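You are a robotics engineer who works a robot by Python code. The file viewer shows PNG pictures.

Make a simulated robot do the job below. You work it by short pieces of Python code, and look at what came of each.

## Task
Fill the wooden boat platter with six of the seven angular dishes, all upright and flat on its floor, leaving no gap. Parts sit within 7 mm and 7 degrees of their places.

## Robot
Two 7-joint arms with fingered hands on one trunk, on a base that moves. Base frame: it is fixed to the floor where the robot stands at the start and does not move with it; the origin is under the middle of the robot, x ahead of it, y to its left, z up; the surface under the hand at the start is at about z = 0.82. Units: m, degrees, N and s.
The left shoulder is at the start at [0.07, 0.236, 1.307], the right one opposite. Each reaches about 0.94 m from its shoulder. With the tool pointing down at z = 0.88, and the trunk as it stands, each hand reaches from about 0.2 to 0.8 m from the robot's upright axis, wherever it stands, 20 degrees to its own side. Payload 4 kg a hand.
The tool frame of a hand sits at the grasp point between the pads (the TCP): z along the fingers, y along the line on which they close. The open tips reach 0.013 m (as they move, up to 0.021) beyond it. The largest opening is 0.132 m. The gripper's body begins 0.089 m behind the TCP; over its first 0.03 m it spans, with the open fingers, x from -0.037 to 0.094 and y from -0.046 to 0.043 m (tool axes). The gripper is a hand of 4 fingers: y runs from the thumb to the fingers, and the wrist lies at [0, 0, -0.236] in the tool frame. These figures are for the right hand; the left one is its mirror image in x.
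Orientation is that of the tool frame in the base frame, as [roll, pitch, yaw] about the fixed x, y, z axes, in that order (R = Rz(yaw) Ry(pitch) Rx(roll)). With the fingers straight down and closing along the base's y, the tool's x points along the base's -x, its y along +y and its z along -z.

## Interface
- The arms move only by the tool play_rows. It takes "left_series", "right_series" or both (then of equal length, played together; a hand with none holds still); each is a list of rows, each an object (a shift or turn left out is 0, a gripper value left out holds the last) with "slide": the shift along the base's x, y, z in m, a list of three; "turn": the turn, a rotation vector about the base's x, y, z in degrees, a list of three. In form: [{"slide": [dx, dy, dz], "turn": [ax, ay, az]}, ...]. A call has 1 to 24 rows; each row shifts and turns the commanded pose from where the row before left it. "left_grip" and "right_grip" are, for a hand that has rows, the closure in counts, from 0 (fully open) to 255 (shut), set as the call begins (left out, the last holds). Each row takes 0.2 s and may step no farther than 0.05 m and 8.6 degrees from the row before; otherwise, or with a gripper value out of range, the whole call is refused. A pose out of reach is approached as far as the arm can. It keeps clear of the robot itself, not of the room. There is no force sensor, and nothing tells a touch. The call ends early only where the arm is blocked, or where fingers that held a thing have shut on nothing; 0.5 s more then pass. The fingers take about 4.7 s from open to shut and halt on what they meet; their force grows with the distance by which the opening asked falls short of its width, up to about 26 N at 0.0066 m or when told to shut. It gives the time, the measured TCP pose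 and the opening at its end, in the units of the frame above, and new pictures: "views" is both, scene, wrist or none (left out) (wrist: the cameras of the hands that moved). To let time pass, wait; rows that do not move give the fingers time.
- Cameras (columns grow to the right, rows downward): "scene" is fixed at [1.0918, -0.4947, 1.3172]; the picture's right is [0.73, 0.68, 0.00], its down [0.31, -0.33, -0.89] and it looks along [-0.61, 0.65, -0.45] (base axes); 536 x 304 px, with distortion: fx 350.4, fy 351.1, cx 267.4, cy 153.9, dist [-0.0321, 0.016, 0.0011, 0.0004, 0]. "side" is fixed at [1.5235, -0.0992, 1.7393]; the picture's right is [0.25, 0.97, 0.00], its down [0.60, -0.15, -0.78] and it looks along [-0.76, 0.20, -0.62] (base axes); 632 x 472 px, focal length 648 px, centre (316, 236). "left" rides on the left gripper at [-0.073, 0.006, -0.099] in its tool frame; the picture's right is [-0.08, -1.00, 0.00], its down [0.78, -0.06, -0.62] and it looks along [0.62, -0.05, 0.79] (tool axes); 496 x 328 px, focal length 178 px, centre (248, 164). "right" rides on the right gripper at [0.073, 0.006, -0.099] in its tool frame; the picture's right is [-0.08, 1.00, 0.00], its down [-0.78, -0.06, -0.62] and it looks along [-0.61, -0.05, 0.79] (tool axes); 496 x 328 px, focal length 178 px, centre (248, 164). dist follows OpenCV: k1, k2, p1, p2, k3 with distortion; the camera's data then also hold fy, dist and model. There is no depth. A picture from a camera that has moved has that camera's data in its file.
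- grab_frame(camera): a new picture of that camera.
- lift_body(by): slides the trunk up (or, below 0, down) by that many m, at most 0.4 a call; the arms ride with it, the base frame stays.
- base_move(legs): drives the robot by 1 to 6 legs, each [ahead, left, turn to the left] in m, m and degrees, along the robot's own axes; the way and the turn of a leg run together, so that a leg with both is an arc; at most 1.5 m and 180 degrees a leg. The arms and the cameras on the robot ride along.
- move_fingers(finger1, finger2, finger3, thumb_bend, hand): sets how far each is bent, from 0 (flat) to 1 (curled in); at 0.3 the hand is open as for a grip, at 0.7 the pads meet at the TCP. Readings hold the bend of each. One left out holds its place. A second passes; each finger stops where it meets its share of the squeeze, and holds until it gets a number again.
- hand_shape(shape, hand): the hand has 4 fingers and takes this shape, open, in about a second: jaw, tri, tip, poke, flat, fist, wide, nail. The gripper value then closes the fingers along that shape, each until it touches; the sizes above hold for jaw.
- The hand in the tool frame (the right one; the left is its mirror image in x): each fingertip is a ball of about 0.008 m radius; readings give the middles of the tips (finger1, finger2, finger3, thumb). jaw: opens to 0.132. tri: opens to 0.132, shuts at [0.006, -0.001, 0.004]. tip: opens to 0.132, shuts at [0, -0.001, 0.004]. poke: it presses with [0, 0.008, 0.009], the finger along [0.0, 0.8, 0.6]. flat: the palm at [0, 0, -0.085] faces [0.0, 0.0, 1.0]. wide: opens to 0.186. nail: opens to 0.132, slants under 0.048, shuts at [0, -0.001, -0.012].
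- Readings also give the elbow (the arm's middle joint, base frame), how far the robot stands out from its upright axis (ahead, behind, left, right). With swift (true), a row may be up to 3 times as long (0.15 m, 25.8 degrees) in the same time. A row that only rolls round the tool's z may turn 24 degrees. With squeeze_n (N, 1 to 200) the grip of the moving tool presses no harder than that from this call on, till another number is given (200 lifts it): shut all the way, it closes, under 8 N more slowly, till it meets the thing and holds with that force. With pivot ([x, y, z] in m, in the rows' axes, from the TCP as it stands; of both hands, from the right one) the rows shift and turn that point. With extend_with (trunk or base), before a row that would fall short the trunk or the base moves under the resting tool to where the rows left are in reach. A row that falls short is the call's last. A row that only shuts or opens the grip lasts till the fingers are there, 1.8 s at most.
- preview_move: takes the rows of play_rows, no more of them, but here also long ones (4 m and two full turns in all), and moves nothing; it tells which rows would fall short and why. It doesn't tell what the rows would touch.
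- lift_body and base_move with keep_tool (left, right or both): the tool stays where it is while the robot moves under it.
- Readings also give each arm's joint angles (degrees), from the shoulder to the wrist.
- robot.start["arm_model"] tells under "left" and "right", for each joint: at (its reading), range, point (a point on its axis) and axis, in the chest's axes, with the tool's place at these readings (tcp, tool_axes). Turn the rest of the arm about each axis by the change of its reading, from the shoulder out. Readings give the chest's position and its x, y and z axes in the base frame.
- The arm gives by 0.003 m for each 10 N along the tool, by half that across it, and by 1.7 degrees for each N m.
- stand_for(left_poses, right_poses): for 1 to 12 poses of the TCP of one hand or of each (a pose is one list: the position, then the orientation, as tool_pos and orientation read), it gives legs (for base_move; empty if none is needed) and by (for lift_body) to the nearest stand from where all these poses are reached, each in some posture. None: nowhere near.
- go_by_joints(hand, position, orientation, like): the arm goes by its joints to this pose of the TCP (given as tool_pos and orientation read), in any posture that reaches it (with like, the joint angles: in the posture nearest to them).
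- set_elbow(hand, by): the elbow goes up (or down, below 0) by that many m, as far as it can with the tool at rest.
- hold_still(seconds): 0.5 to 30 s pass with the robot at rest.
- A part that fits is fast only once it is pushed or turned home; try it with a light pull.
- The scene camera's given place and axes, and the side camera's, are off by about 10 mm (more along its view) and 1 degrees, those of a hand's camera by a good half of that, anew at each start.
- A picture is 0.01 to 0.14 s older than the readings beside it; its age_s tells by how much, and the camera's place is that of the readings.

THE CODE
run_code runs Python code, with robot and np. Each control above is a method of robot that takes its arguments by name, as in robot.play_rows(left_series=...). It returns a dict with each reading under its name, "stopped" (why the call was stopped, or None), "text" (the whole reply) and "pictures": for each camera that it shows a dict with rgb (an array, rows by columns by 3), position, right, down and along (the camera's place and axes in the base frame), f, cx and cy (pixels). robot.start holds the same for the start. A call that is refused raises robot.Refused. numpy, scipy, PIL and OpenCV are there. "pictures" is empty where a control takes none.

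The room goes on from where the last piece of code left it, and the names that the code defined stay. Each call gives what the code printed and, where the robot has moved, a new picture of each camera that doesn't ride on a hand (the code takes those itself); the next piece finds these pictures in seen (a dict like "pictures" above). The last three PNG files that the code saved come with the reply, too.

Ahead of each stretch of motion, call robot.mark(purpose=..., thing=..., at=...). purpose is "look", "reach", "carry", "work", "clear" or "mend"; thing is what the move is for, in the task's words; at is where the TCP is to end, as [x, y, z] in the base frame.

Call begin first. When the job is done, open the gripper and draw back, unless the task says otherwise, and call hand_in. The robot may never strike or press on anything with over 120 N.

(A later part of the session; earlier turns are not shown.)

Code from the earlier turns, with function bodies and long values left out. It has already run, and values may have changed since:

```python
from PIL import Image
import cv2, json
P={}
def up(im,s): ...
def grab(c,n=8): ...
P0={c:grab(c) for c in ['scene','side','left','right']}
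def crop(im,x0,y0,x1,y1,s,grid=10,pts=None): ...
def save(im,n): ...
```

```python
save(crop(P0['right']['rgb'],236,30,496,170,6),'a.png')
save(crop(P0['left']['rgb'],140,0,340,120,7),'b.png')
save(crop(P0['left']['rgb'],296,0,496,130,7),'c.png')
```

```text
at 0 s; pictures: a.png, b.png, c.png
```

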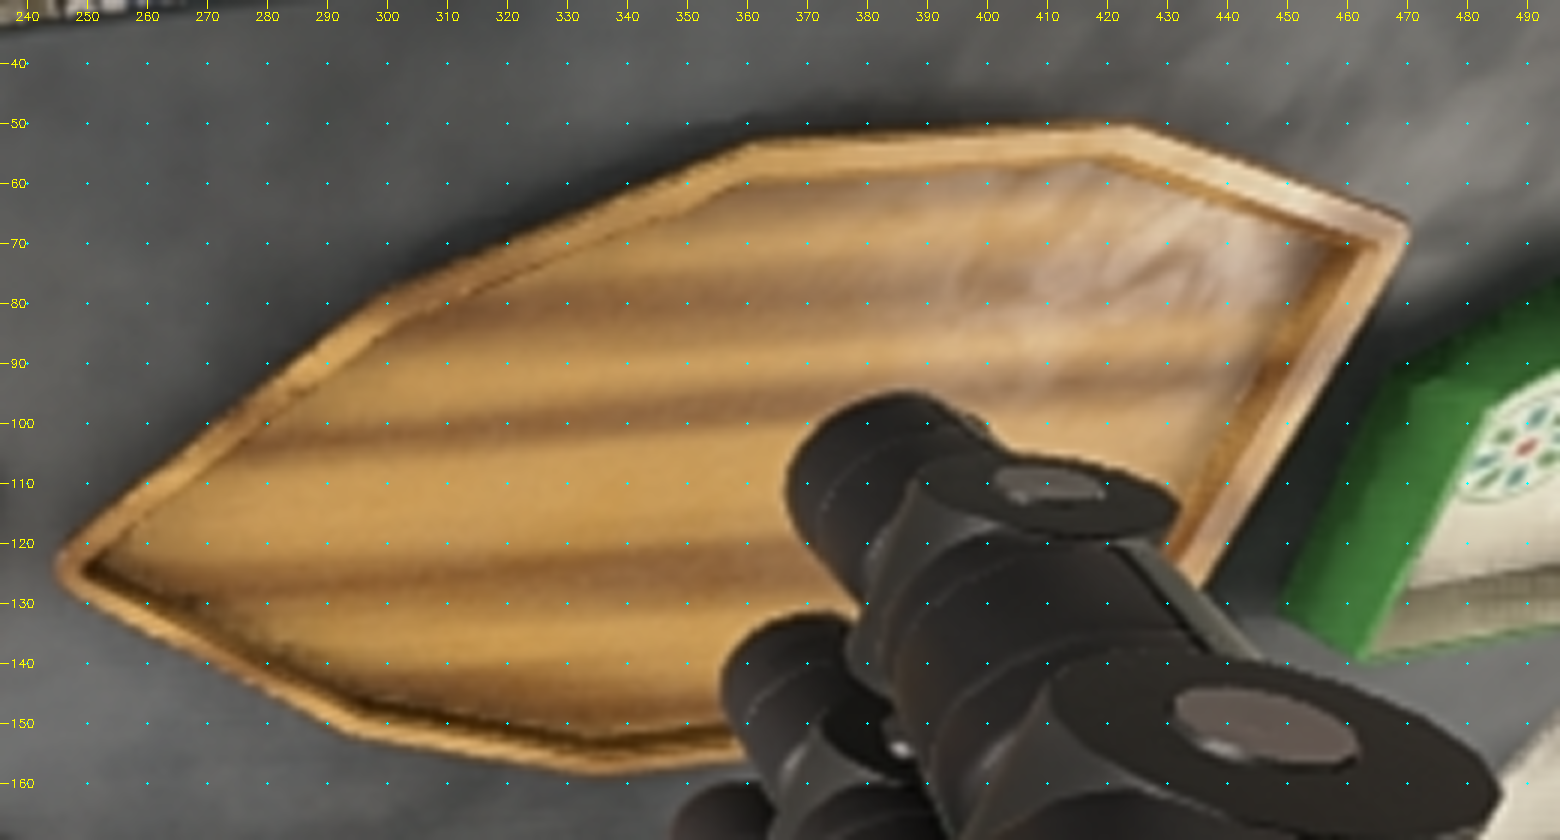

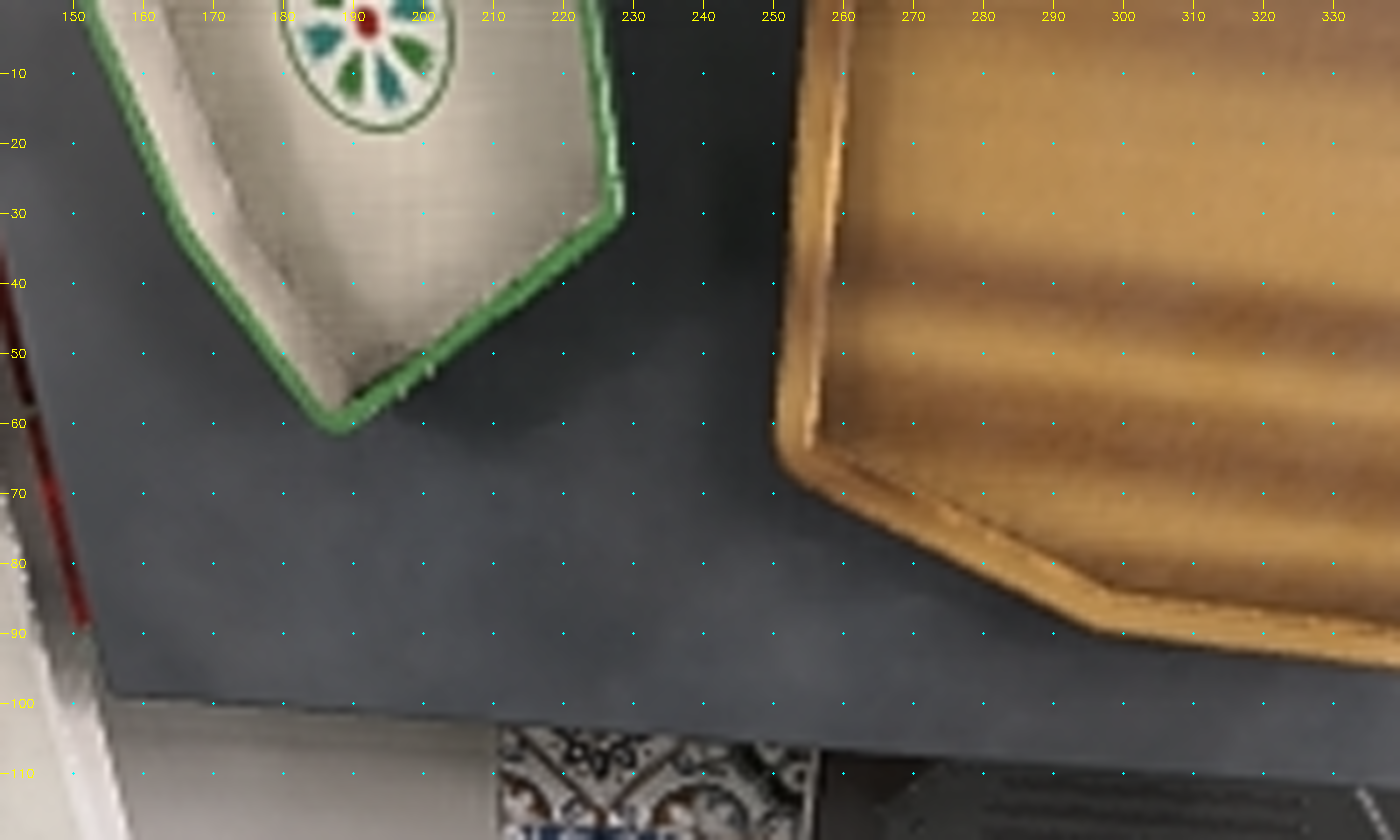

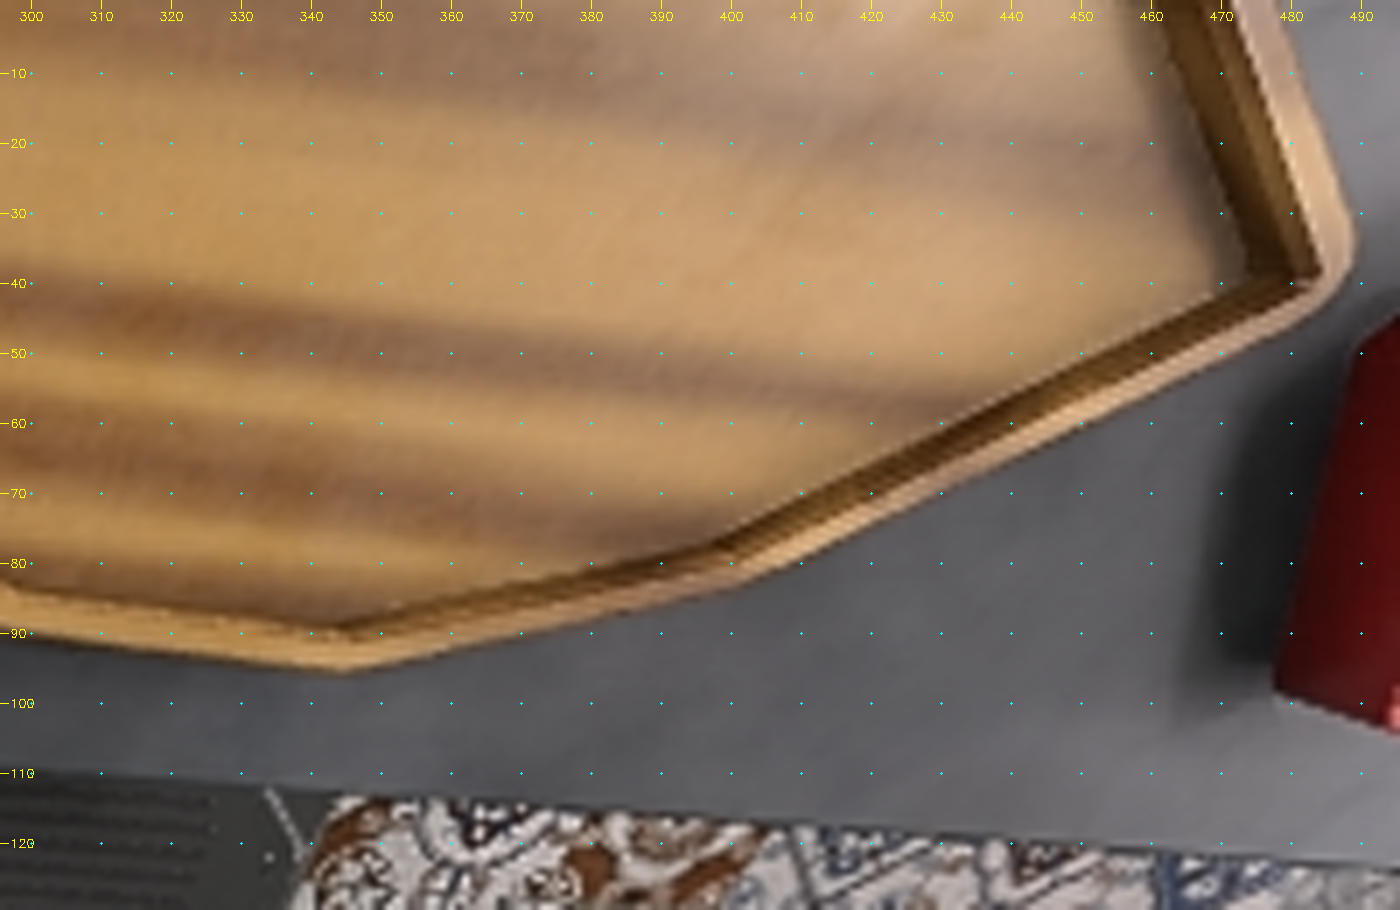

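```python
from scipy.spatial.transform import Rotation as Rot
from scipy.optimize import least_squares
obs=[]
def add(cam,x0,y0,s,d):
    for k,(X,Y) in d.items(): obs.append((cam,k,np.array([x0+X/s,y0+Y/s])))
add('side',100,235,7,dict(R0=(96,287),R1=(381,95),R2=(606,252),R3=(530,345),R4=(205,325),O0=(357,612),O1=(692,692),O2=(350,948),U0=(890,915),U1=(1172,667),U2=(1332,845),U3=(1105,1082),mR=(384,321),mO=(486,832),mU=(1128,949)))
add('side',300,195,6,dict(G0=(686,200),G1=(817,88),G2=(925,130),G3=(1106,265),G4=(826,350),Y0=(84,760),Y1=(214,692),Y2=(440,842),Y3=(163,932),T0=(449,667),T1=(778,640),T2=(973,945),T3=(860,1025),B0=(1080,543),B1=(1362,598),B2=(1422,775),B3=(1072,708),mG=(866,287),mY=(237,881),mT=(723,862),mB=(1215,726)))
add('scene',120,125,7,dict(R0=(103,672),R1=(238,480),R2=(531,500),R3=(528,575),R4=(230,668),O0=(578,783),O1=(915,720),O2=(838,1000),U0=(1222,793),U1=(1238,568),U2=(1472,615),U3=(1502,806),mO=(781,915),mU=(1345,773),P0=(652,495),P1=(738,312),P2=(862,205),P3=(1035,125),P4=(1232,80),P5=(1478,165),P6=(1415,270),P7=(1270,372),P8=(1030,447)))
add('scene',280,110,8,dict(G0=(288,175),G1=(290,92),G3=(620,125),G4=(508,222),Y0=(316,640),Y1=(362,557),Y2=(672,590),Y3=(540,725),T0=(513,480),T1=(712,385),T2=(1100,498),T3=(1105,572),B0=(820,265),B1=(1020,235),B2=(1193,310),B3=(950,352)))
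add('right',140,65,7,dict(R0=(88,385),R1=(308,120),R2=(596,418),R3=(526,526),R4=(215,460),O0=(438,762),O1=(686,852),O2=(492,972),U0=(800,986),U1=(1005,870),U2=(1062,980),U3=(905,1068),Y0=(1234,855),Y1=(1372,820),Y2=(1447,952),Y3=(1220,978),mR=(379,324),mY=(1297,853)))
add('side',200,205,7,dict(P0=(72,500),P1=(385,268),P2=(675,157),P3=(988,109),P4=(1302,127),P5=(1458,403),P6=(1195,535),P7=(865,608),P8=(487,607)))
add('right',236,30,6,dict(P0=(68,568),P1=(395,302),P2=(752,155),P3=(1125,135),P4=(1395,232),P7=(597,765),P8=(357,725),G4=(1362,657),mG=(1526,447)))
add('left',140,0,7,dict(P4=(795,460),P3=(1102,615),G0=(617,215),G1=(336,427),G2=(182,232),mG=(367,22)))
add('left',296,0,7,dict(P0=(1338,272),P1=(730,575),P2=(348,660)))
def camRt(p,d=None):
    R=np.array([p['right'],p['down'],p['along']]).T
    u,_,vt=np.linalg.svd(R); R=u@vt
    t=np.array(p['position'],float)
    if d is not None:
        t=t+R@d[:3]; R=R@Rot.from_rotvec(d[3:6]).as_matrix()
    return R,t
def proj(p,X,d=None):
    R,t=camRt(p,d); X=np.atleast_2d(X); c=(X-t)@R
    x=c[:,0]/c[:,2]; y=c[:,1]/c[:,2]
    if 'dist' in p:
        k1,k2,p1,p2,k3=p['dist']; r2=x*x+y*y; k=1+k1*r2+k2*r2*r2
        x,y=x*k+2*p1*x*y+p2*(r2+2*x*x), y*k+p1*(r2+2*y*y)+2*p2*x*y
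    return np.c_[p['cx']+p['f']*x,p['cy']+p.get('fy',p['f'])*y]
def unproj(p,uv,z,d=None):
    R,t=camRt(p,d); uv=np.atleast_2d(np.array(uv,float))
    K=np.array([[p['f'],0,p['cx']],[0,p.get('fy',p['f']),p['cy']],[0,0,1]])
    n=cv2.undistortPoints(uv[:,None],K,np.array(p.get('dist',np.zeros(5))))[:,0]
    r=np.c_[n,np.ones(len(n))]@R.T
    return t+r*((z-t[2])/r[:,2])[:,None]
names=sorted({k for _,k,_ in obs}); cams=['scene','side','left','right']
zc=lambda k: 2 if k[0]=='m' else 1 if k[0]=='P' else 0
z0=[0.855,0.84,0.824]
xy0=np.array([unproj(P0['side'],[o for c,kk,o in obs if kk==k and c=='side'][0],z0[zc(k)])[0,:2] for k in names])
def unpack(v): return dict(zip(cams,v[:24].reshape(4,6))),v[24:27],dict(zip(names,v[27:].reshape(-1,2)))
def res(v):
    D,z,XY=unpack(v); r=[]
    for c,k,o in obs: r+=list((proj(P0[c],np.r_[XY[k],z[zc(k)]],D[c])[0]-o)/(0.3 if k[0]=='m' else 0.5))
    for c in cams:
        s=1 if c in('scene','side') else .55
        r+=list(D[c][:3]/(np.array([.006,.006,.012])*s))+list(D[c][3:]/(np.radians(.6)*s))
    return np.array(r)
sol=least_squares(res,np.r_[np.zeros(24),z0,xy0.ravel()],x_scale=0.01,loss='soft_l1')
D,Z,XY=unpack(sol.x)
np.set_printoptions(precision=4,suppress=True,linewidth=150)
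for c in cams: print(c,D[c][:3]*1000,np.degrees(D[c][3:]))
print(Z); r=res(sol.x); print('rms',np.sqrt(np.mean(r[:-24]**2))*.5)
for i,(c,k,o) in enumerate(obs):
    if np.hypot(*r[2*i:2*i+2])>1.8: print(c,k,r[2*i:2*i+2]*.5)
cov=np.linalg.inv(sol.jac.T@sol.jac); print('sd',np.sqrt(np.diag(cov))[24:33])
def desc(V):
    e=np.roll(V,-1,0)-V; L=np.linalg.norm(e,axis=1); a=np.degrees(np.arctan2(e[:,1],e[:,0]))
    ang=180-np.abs((a-np.roll(a,1)+180)%360-180)
    return L*1000,ang,0.5*np.sum(V[:,0]*np.roll(V[:,1],-1)-V[:,1]*np.roll(V[:,0],-1))*1e4
POLY={}
for n in 'ROUYTBGP':
    POLY[n]=np.array([XY[k] for k in names if k[0]==n]); L,a,A=desc(POLY[n]); print(n,POLY[n].round(4).tolist(),'\n  ',L.round(1),a.round(1),round(A,1))
```

```text
scene [ 5.8298  1.4885 -3.39  ] [ 0.2823 -0.3454  1.1629]
side [ 3.8008 -6.6418  4.5983] [-0.5239 -0.0509  0.5881]
left [-0.6351  0.9957 11.1139] [-0.2541 -0.1877  0.0104]
right [-2.8466  1.1804  4.4704] [-0.1772 -0.309   0.6899]
[0.8587 0.8433 0.8268]
rms 0.2956098408913757
side G2 [0.8221 0.4989]
scene U0 [ 0.4646 -0.9654]
scene P2 [ 0.7892 -0.6502]
scene P4 [-0.9955  0.1013]
side P7 [-0.9103  0.549 ]
sd [0.0041 0.0042 0.0043 0.0042 0.0039 0.0044 0.0043 0.0046 0.0043]
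R [[0.473, -0.2493], [0.4085, -0.1636], [0.497, -0.1048], [0.531, -0.1312], [0.4992, -0.2206]] 
   [107.2 106.2  43.1  94.9  38.8] [ 79.5  86.7 108.6 108.2 157.1] -91.8
O [[0.6245, -0.1842], [0.6772, -0.101], [0.7407, -0.1923]] 
   [ 98.5 111.2 116.5] [61.6 67.2 51.2] -50.5
U [[0.7637, -0.0634], [0.7008, 0.0216], [0.7711, 0.0486], [0.8275, -0.0202]] 
   [105.7  75.2  89.   77. ] [ 92.4  74.5 108.4  84.7] -72.5
Y [[0.7013, 0.1096], [0.6847, 0.1574], [0.7655, 0.2051], [0.7754, 0.1145]] 
   [50.5 93.8 91.2 74.3] [105.4 101.4  65.7  87.5] -57.1
T [[0.6938, 0.2319], [0.7101, 0.3372], [0.844, 0.3438], [0.8631, 0.2996]] 
   [106.5 134.1  48.2 182.4] [ 59.4 101.6 110.7  88.3] -113.9
B [[0.6942, 0.4506], [0.7414, 0.5269], [0.8165, 0.5056], [0.7625, 0.4145]] 
   [ 89.7  78.1 105.9  77.3] [ 86.1 105.9  75.2  92.8] -74.5
G [[0.4871, 0.3931], [0.4375, 0.4654], [0.4756, 0.4956], [0.5647, 0.524], [0.5805, 0.4099]] 
   [ 87.6  48.6  93.6 115.2  94.9] [114.3  94.  159.3  80.2  92.3] -123.1
P [[0.5086, -0.0603], [0.4287, 0.0486], [0.3981, 0.1478], [0.4027, 0.2518], [0.4368, 0.346], [0.5772, 0.3465], [0.6108, 0.252], [0.6157, 0.15], [0.5858, 0.0485]] 
   [135.  103.8 104.1 100.1 140.4 100.4 102.1 105.8 133.4] [ 71.6 160.9 160.3 162.6 110.1 109.3 163.2 160.9 161. ] -657.1
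at 0 s; pictures: none, as the robot has not moved
```

```python
try:
    import shapely; print('shapely',shapely.__version__)
except Exception as e: print(e)
def ccw(V): return V if desc(V)[2]>0 else V[::-1].copy()
def offset(V,d):
    s=np.sign(desc(V)[2]); e=np.roll(V,-1,0)-V; e/=np.linalg.norm(e,axis=1)[:,None]; n=s*np.c_[e[:,1],-e[:,0]]
    c=(n*V).sum(1)+d
    return np.array([np.linalg.solve(np.array([n[i-1],n[i]]),[c[i-1],c[i]]) for i in range(len(V))])
def rot2(a): return np.array([[np.cos(a),-np.sin(a)],[np.sin(a),np.cos(a)]])
def inter(A,B): return cv2.intersectConvexConvex((A*100).astype(np.float32),(B*100).astype(np.float32))[0]
PI=ccw(offset(POLY['P'],-0.0045))
CELL={n:ccw(offset(POLY[n],0.004)) for n in 'ROUYTBG'}
for n in CELL: print(n,[np.round(x,1) for x in desc(CELL[n])])
print([np.round(x,1) for x in desc(PI)])
import itertools,time
def place(V,i,pt,dirn,fwd):
    e=(V[(i+1)%len(V)]-V[i]) if fwd else (V[i-1]-V[i])
    a=np.arctan2(dirn[1],dirn[0])-np.arctan2(e[1],e[0])
    return (V-V[i])@rot2(a).T+pt,a
def cands(placed):
    A=[]
    for i in range(len(PI)):
        A.append((PI[i],PI[(i+1)%9]-PI[i],True)); A.append((PI[i],PI[i-1]-PI[i],False))
    for W,_ in placed.values():
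        for i in range(len(W)):
            A.append((W[i],W[i-1]-W[i],True)); A.append((W[i],W[(i+1)%len(W)]-W[i],False))
    return A
t=time.time()
beam=[(0,{})]
AR={n:desc(CELL[n])[2] for n in CELL}
for step,opts in enumerate(['G','T','R','UB','Y','O']):
    nb=[];seenk=set()
    for sc,pl in beam:
        for n in opts:
            for pt,d,f in cands(pl):
                for i in range(len(CELL[n])):
                    W,a=place(CELL[n],i,pt,d,f)
                    W=W+np.random.randn(2)*1e-5
                    c=AR[n]-inter(W,PI)
                    if c>6: continue
                    c+=sum(inter(W,q[0]) for q in pl.values())
                    if c>8: continue
                    p2=dict(pl); p2[n]=(W,a)
                    nb.append((sc+c,p2))
    nb.sort(key=lambda x:x[0]); beam=[]
    for sc,p2 in nb:
        key=tuple((k,tuple(np.round(v[0].mean(0)/0.012)),round(np.degrees(v[1])%360/12)) for k,v in p2.items())
        if key in seenk: continue
        seenk.add(key); beam.append((sc,p2))
    print(step,len(beam),time.time()-t); beam=beam[:2500]
COL=dict(R=(220,40,40),O=(240,130,30),U=(140,60,170),Y=(230,200,30),T=(30,180,160),B=(40,70,200),G=(50,160,50))
def drawsol(pl,s=1500):
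    im=np.full((int(.26*s),int(.46*s),3),255,np.uint8)
    f=lambda V:np.round(np.c_[(V[:,1]+0.085)*s,(V[:,0]-0.378)*s]).astype(np.int32)
    cv2.polylines(im,[f(PI)],True,(0,0,0),1)
    for n,(W,a) in pl.items(): cv2.polylines(im,[f(offset(W,-.002))],True,COL[n],2)
    return im
print([round(b[0],1) for b in beam[:10]])
if beam: save(np.vstack([drawsol(b[1]) for b in beam[:3]]),'a.png')
```

```text
No module named 'shapely'
R [array([ 98.6,  48.9, 113.3, 116.3,  44.5]), array([157.1, 108.2, 108.6,  86.7,  79.5]), np.float64(108.1)]
O [array([125.6, 111.2, 131.6]), array([51.2, 67.2, 61.6]), np.float64(64.4)]
U [array([ 96.2,  83.4, 114.8,  85.3]), array([ 84.7, 108.4,  74.5,  92.4]), np.float64(87.0)]
Y [array([101.5, 103.3,  56.8,  81.5]), array([ 87.5,  65.7, 101.4, 105.4]), np.float64(70.1)]
T [array([ 55. , 140.1, 116.8, 193.5]), array([ 88.3, 110.7, 101.6,  59.4]), np.float64(133.4)]
B [array([114.9,  86.3,  97. ,  85.4]), array([ 92.8,  75.2, 105.9,  86.1]), np.float64(89.2)]
G [array([123.8,  99.1,  53.1,  93.9, 101.3]), array([ 92.3,  80.2, 159.3,  94. , 114.3]), np.float64(141.4)]
[array([104.3, 100.7,  96.5, 134. ,  96.3, 102.7, 102.3, 128. , 126.4]), array([161. , 160.9, 163.2, 109.3, 110.1, 162.6, 160.3, 160.9,  71.6]), np.float64(611.8)]
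0 47 0.00628209114074707
1 855 0.1464824676513672
2 6388 4.52457594871521
3 6160 31.940602779388428
4 1912 49.61822199821472
5 3759 63.41182518005371
[np.float64(-986.8), np.float64(-978.3), np.float64(-965.5), np.float64(-945.8), np.float64(-938.2), np.float64(-937.6), np.float64(-937.3), np.float64(-937.2), np.float64(-935.1), np.float64(-934.1)]
at 0 s; pictures: a.png
```

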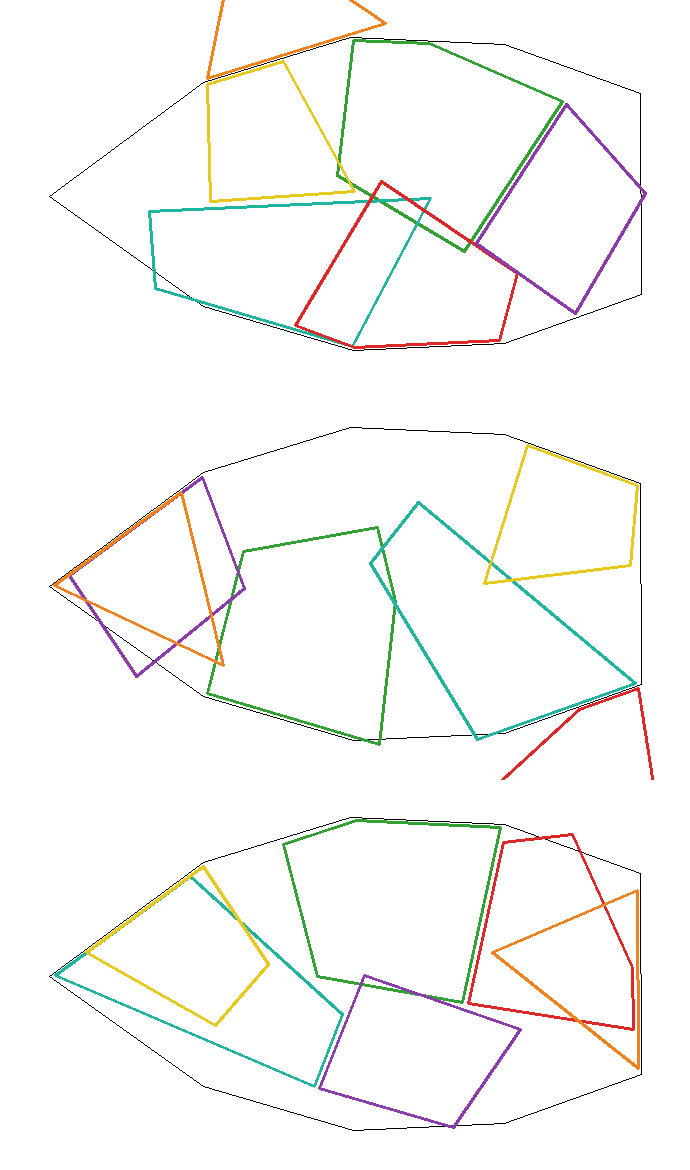

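```python
def inter(A,B):
    if (A.min(0)>B.max(0)).any() or (B.min(0)>A.max(0)).any(): return 0.
    out=A.tolist(); Bl=B.tolist()
    for j in range(len(Bl)):
        ax,ay=Bl[j-1]; bx,by=Bl[j]; ex,ey=bx-ax,by-ay
        d=[ex*(y-ay)-ey*(x-ax) for x,y in out]; new=[]
        for i in range(len(out)):
            if (d[i]>=0)!=(d[i-1]>=0):
                t=d[i-1]/(d[i-1]-d[i]); p=out[i-1]; q=out[i]; new.append((p[0]+t*(q[0]-p[0]),p[1]+t*(q[1]-p[1])))
            if d[i]>=0: new.append(out[i])
        out=new
        if not out: return 0.
    return 0.5e4*sum(out[i-1][0]*out[i][1]-out[i][0]*out[i-1][1] for i in range(len(out)))
t=time.time()
beam=[(0,{})]
for step,opts in enumerate(['G','R','T','UB','Y','O']):
    nb=[];seenk=set()
    for sc,pl in beam:
        for n in opts:
            for pt,d,f in cands(pl):
                for i in range(len(CELL[n])):
                    W,a=place(CELL[n],i,pt,d,f)
                    c=AR[n]-inter(W,PI)
                    if c>6: continue
                    c+=sum(inter(W,q[0]) for q in pl.values())
                    if c>8: continue
                    p2=dict(pl); p2[n]=(W,a)
                    nb.append((sc+c,p2))
    nb.sort(key=lambda x:x[0]); beam=[]
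    for sc,p2 in nb:
        key=tuple((k,tuple(np.round(v[0].mean(0)/0.012)),round(np.degrees(v[1])%360/12)) for k,v in p2.items())
        if key in seenk: continue
        seenk.add(key); beam.append((sc,p2))
    print(step,len(beam),time.time()-t); beam=beam[:1500]
    if beam: last=beam
print([round(b[0],1) for b in last[:10]])
save(np.vstack([drawsol(b[1]) for b in last[:3]]),'a.png')
```

```text
0 47 0.009831428527832031
1 1634 0.26194262504577637
2 5303 8.190900564193726
3 3258 31.83209991455078
4 144 47.08682322502136
5 24 48.552489042282104
[np.float64(7.8), np.float64(7.9), np.float64(9.3), np.float64(9.5), np.float64(10.8), np.float64(11.0), np.float64(13.0), np.float64(13.1), np.float64(13.2), np.float64(13.3)]
at 0 s; pictures: a.png
```

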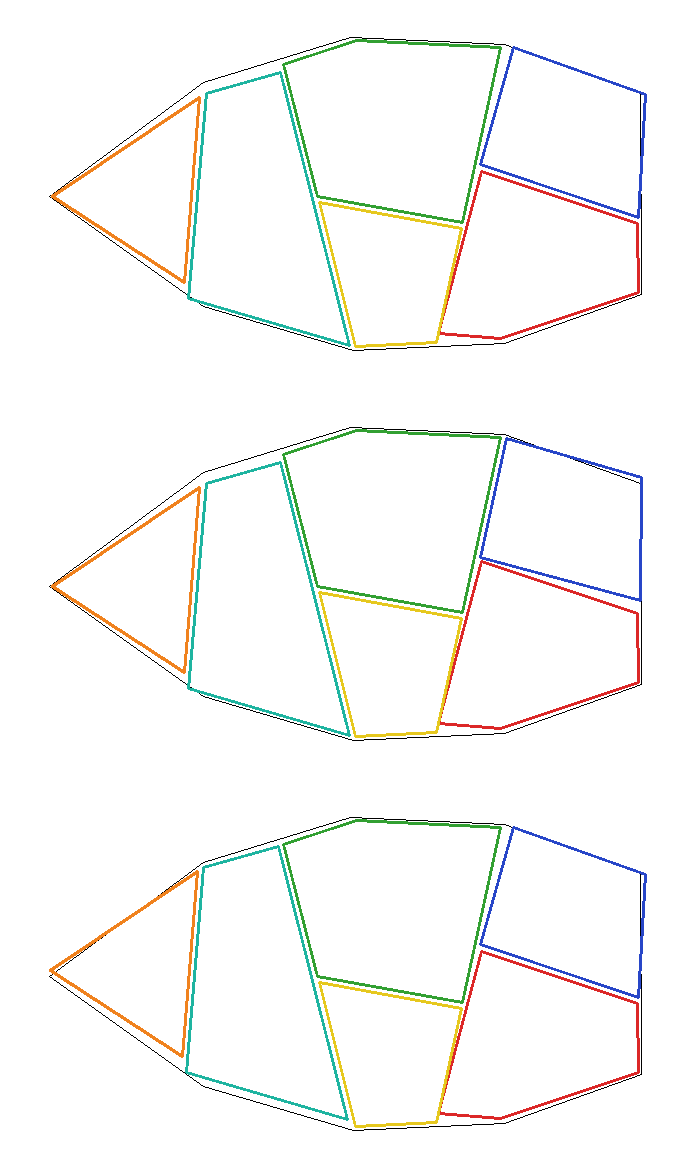

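```python
for b in last: print(round(b[0],1),{k:(round(np.degrees(v[1]+np.pi)%360-180),*np.round(v[0].mean(0),2).tolist()) for k,v in b[1].items()})
SOL=last[0][1]
from scipy.ndimage import map_coordinates, gaussian_filter1d
def cen(V):
    W=np.roll(V,-1,0); c=V[:,0]*W[:,1]-V[:,1]*W[:,0]; return ((V+W)*c[:,None]).sum(0)/(3*c.sum())
def rectify(p,d,z,xr,yr,s):
    xs=np.arange(xr[0],xr[1],1/s); ys=np.arange(yr[0],yr[1],1/s); Yg,Xg=np.meshgrid(ys,xs)
    uv=proj(p,np.c_[Xg.ravel(),Yg.ravel(),np.full(Xg.size,z)],d)-.5
    return cv2.remap(p['rgb'],uv[:,0].reshape(Xg.shape).astype(np.float32),uv[:,1].reshape(Xg.shape).astype(np.float32),cv2.INTER_CUBIC)
save(rectify(P0['side'],D['side'],Z[0],(0.36,0.9),(-0.29,0.58),1800),'a.png')
save(np.vstack([rectify(P0[c],D[c],Z[1],(0.38,0.63),(-0.08,0.37),2600) for c in('left','right')]),'b.png')
```

```text
7.8 {'G': (70, 0.45, 0.17), 'R': (38, 0.56, 0.27), 'T': (172, 0.51, 0.09), 'B': (12, 0.46, 0.29), 'Y': (164, 0.56, 0.18), 'O': (179, 0.51, 0.01)}
7.9 {'G': (70, 0.45, 0.17), 'R': (38, 0.56, 0.27), 'T': (172, 0.51, 0.09), 'B': (15, 0.46, 0.29), 'Y': (164, 0.56, 0.18), 'O': (179, 0.51, 0.01)}
9.3 {'G': (70, 0.45, 0.17), 'R': (38, 0.56, 0.27), 'T': (172, 0.51, 0.08), 'B': (12, 0.46, 0.29), 'Y': (164, 0.56, 0.18), 'O': (179, 0.5, 0.01)}
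9.5 {'G': (70, 0.45, 0.17), 'R': (38, 0.56, 0.27), 'T': (172, 0.51, 0.08), 'B': (15, 0.46, 0.29), 'Y': (164, 0.56, 0.18), 'O': (179, 0.5, 0.01)}
10.8 {'G': (70, 0.45, 0.17), 'R': (38, 0.56, 0.27), 'T': (172, 0.51, 0.08), 'B': (12, 0.46, 0.29), 'Y': (164, 0.56, 0.18), 'O': (179, 0.51, 0.01)}
11.0 {'G': (70, 0.45, 0.17), 'R': (38, 0.56, 0.27), 'T': (172, 0.51, 0.08), 'B': (15, 0.46, 0.29), 'Y': (164, 0.56, 0.18), 'O': (179, 0.51, 0.01)}
13.0 {'G': (70, 0.45, 0.17), 'R': (38, 0.56, 0.27), 'T': (172, 0.51, 0.09), 'B': (12, 0.46, 0.29), 'Y': (164, 0.56, 0.18), 'O': (59, 0.51, 0.01)}
13.1 {'G': (70, 0.45, 0.17), 'R': (38, 0.56, 0.27), 'T': (172, 0.51, 0.09), 'B': (12, 0.46, 0.29), 'Y': (161, 0.56, 0.18), 'O': (179, 0.51, 0.01)}
13.2 {'G': (70, 0.45, 0.17), 'R': (38, 0.56, 0.27), 'T': (172, 0.51, 0.09), 'B': (15, 0.46, 0.29), 'Y': (164, 0.56, 0.18), 'O': (59, 0.51, 0.01)}
13.3 {'G': (70, 0.45, 0.17), 'R': (38, 0.56, 0.27), 'T': (172, 0.51, 0.09), 'B': (15, 0.46, 0.29), 'Y': (161, 0.56, 0.18), 'O': (179, 0.51, 0.01)}
13.4 {'G': (70, 0.45, 0.17), 'R': (38, 0.56, 0.27), 'T': (172, 0.51, 0.08), 'B': (12, 0.46, 0.29), 'Y': (164, 0.56, 0.18), 'O': (59, 0.51, 0.01)}
13.5 {'G': (70, 0.45, 0.17), 'R': (38, 0.56, 0.27), 'T': (172, 0.51, 0.09), 'B': (12, 0.46, 0.29), 'Y': (164, 0.56, 0.18), 'O': (50, 0.51, 0.01)}
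13.5 {'G': (70, 0.45, 0.17), 'R': (38, 0.56, 0.27), 'T': (172, 0.51, 0.08), 'B': (15, 0.46, 0.29), 'Y': (164, 0.56, 0.18), 'O': (59, 0.51, 0.01)}
13.7 {'G': (70, 0.45, 0.17), 'R': (38, 0.56, 0.27), 'T': (172, 0.51, 0.09), 'B': (15, 0.46, 0.29), 'Y': (164, 0.56, 0.18), 'O': (50, 0.51, 0.01)}
14.9 {'G': (70, 0.45, 0.17), 'R': (38, 0.56, 0.27), 'T': (172, 0.51, 0.08), 'B': (12, 0.46, 0.29), 'Y': (161, 0.56, 0.18), 'O': (179, 0.5, 0.01)}
15.1 {'G': (70, 0.45, 0.17), 'R': (38, 0.56, 0.27), 'T': (172, 0.51, 0.08), 'B': (15, 0.46, 0.29), 'Y': (161, 0.56, 0.18), 'O': (179, 0.5, 0.01)}
16.4 {'G': (70, 0.45, 0.17), 'R': (38, 0.56, 0.27), 'T': (172, 0.51, 0.08), 'B': (12, 0.46, 0.29), 'Y': (161, 0.56, 0.18), 'O': (179, 0.51, 0.01)}
16.6 {'G': (70, 0.45, 0.17), 'R': (38, 0.56, 0.27), 'T': (172, 0.51, 0.08), 'B': (15, 0.46, 0.29), 'Y': (161, 0.56, 0.18), 'O': (179, 0.51, 0.01)}
18.3 {'G': (70, 0.45, 0.17), 'R': (38, 0.56, 0.27), 'T': (172, 0.51, 0.09), 'B': (12, 0.46, 0.29), 'Y': (161, 0.56, 0.18), 'O': (59, 0.51, 0.01)}
18.5 {'G': (70, 0.45, 0.17), 'R': (38, 0.56, 0.27), 'T': (172, 0.51, 0.09), 'B': (15, 0.46, 0.29), 'Y': (161, 0.56, 0.18), 'O': (59, 0.51, 0.01)}
18.9 {'G': (70, 0.45, 0.17), 'R': (38, 0.56, 0.27), 'T': (172, 0.51, 0.09), 'B': (12, 0.46, 0.29), 'Y': (161, 0.56, 0.18), 'O': (50, 0.51, 0.01)}
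18.9 {'G': (70, 0.45, 0.17), 'R': (38, 0.56, 0.27), 'T': (172, 0.51, 0.08), 'B': (12, 0.46, 0.29), 'Y': (161, 0.56, 0.18), 'O': (59, 0.51, 0.01)}
19.0 {'G': (70, 0.45, 0.17), 'R': (38, 0.56, 0.27), 'T': (172, 0.51, 0.09), 'B': (15, 0.46, 0.29), 'Y': (161, 0.56, 0.18), 'O': (50, 0.51, 0.01)}
19.1 {'G': (70, 0.45, 0.17), 'R': (38, 0.56, 0.27), 'T': (172, 0.51, 0.08), 'B': (15, 0.46, 0.29), 'Y': (161, 0.56, 0.18), 'O': (59, 0.51, 0.01)}
at 0 s; pictures: a.png, b.png
```

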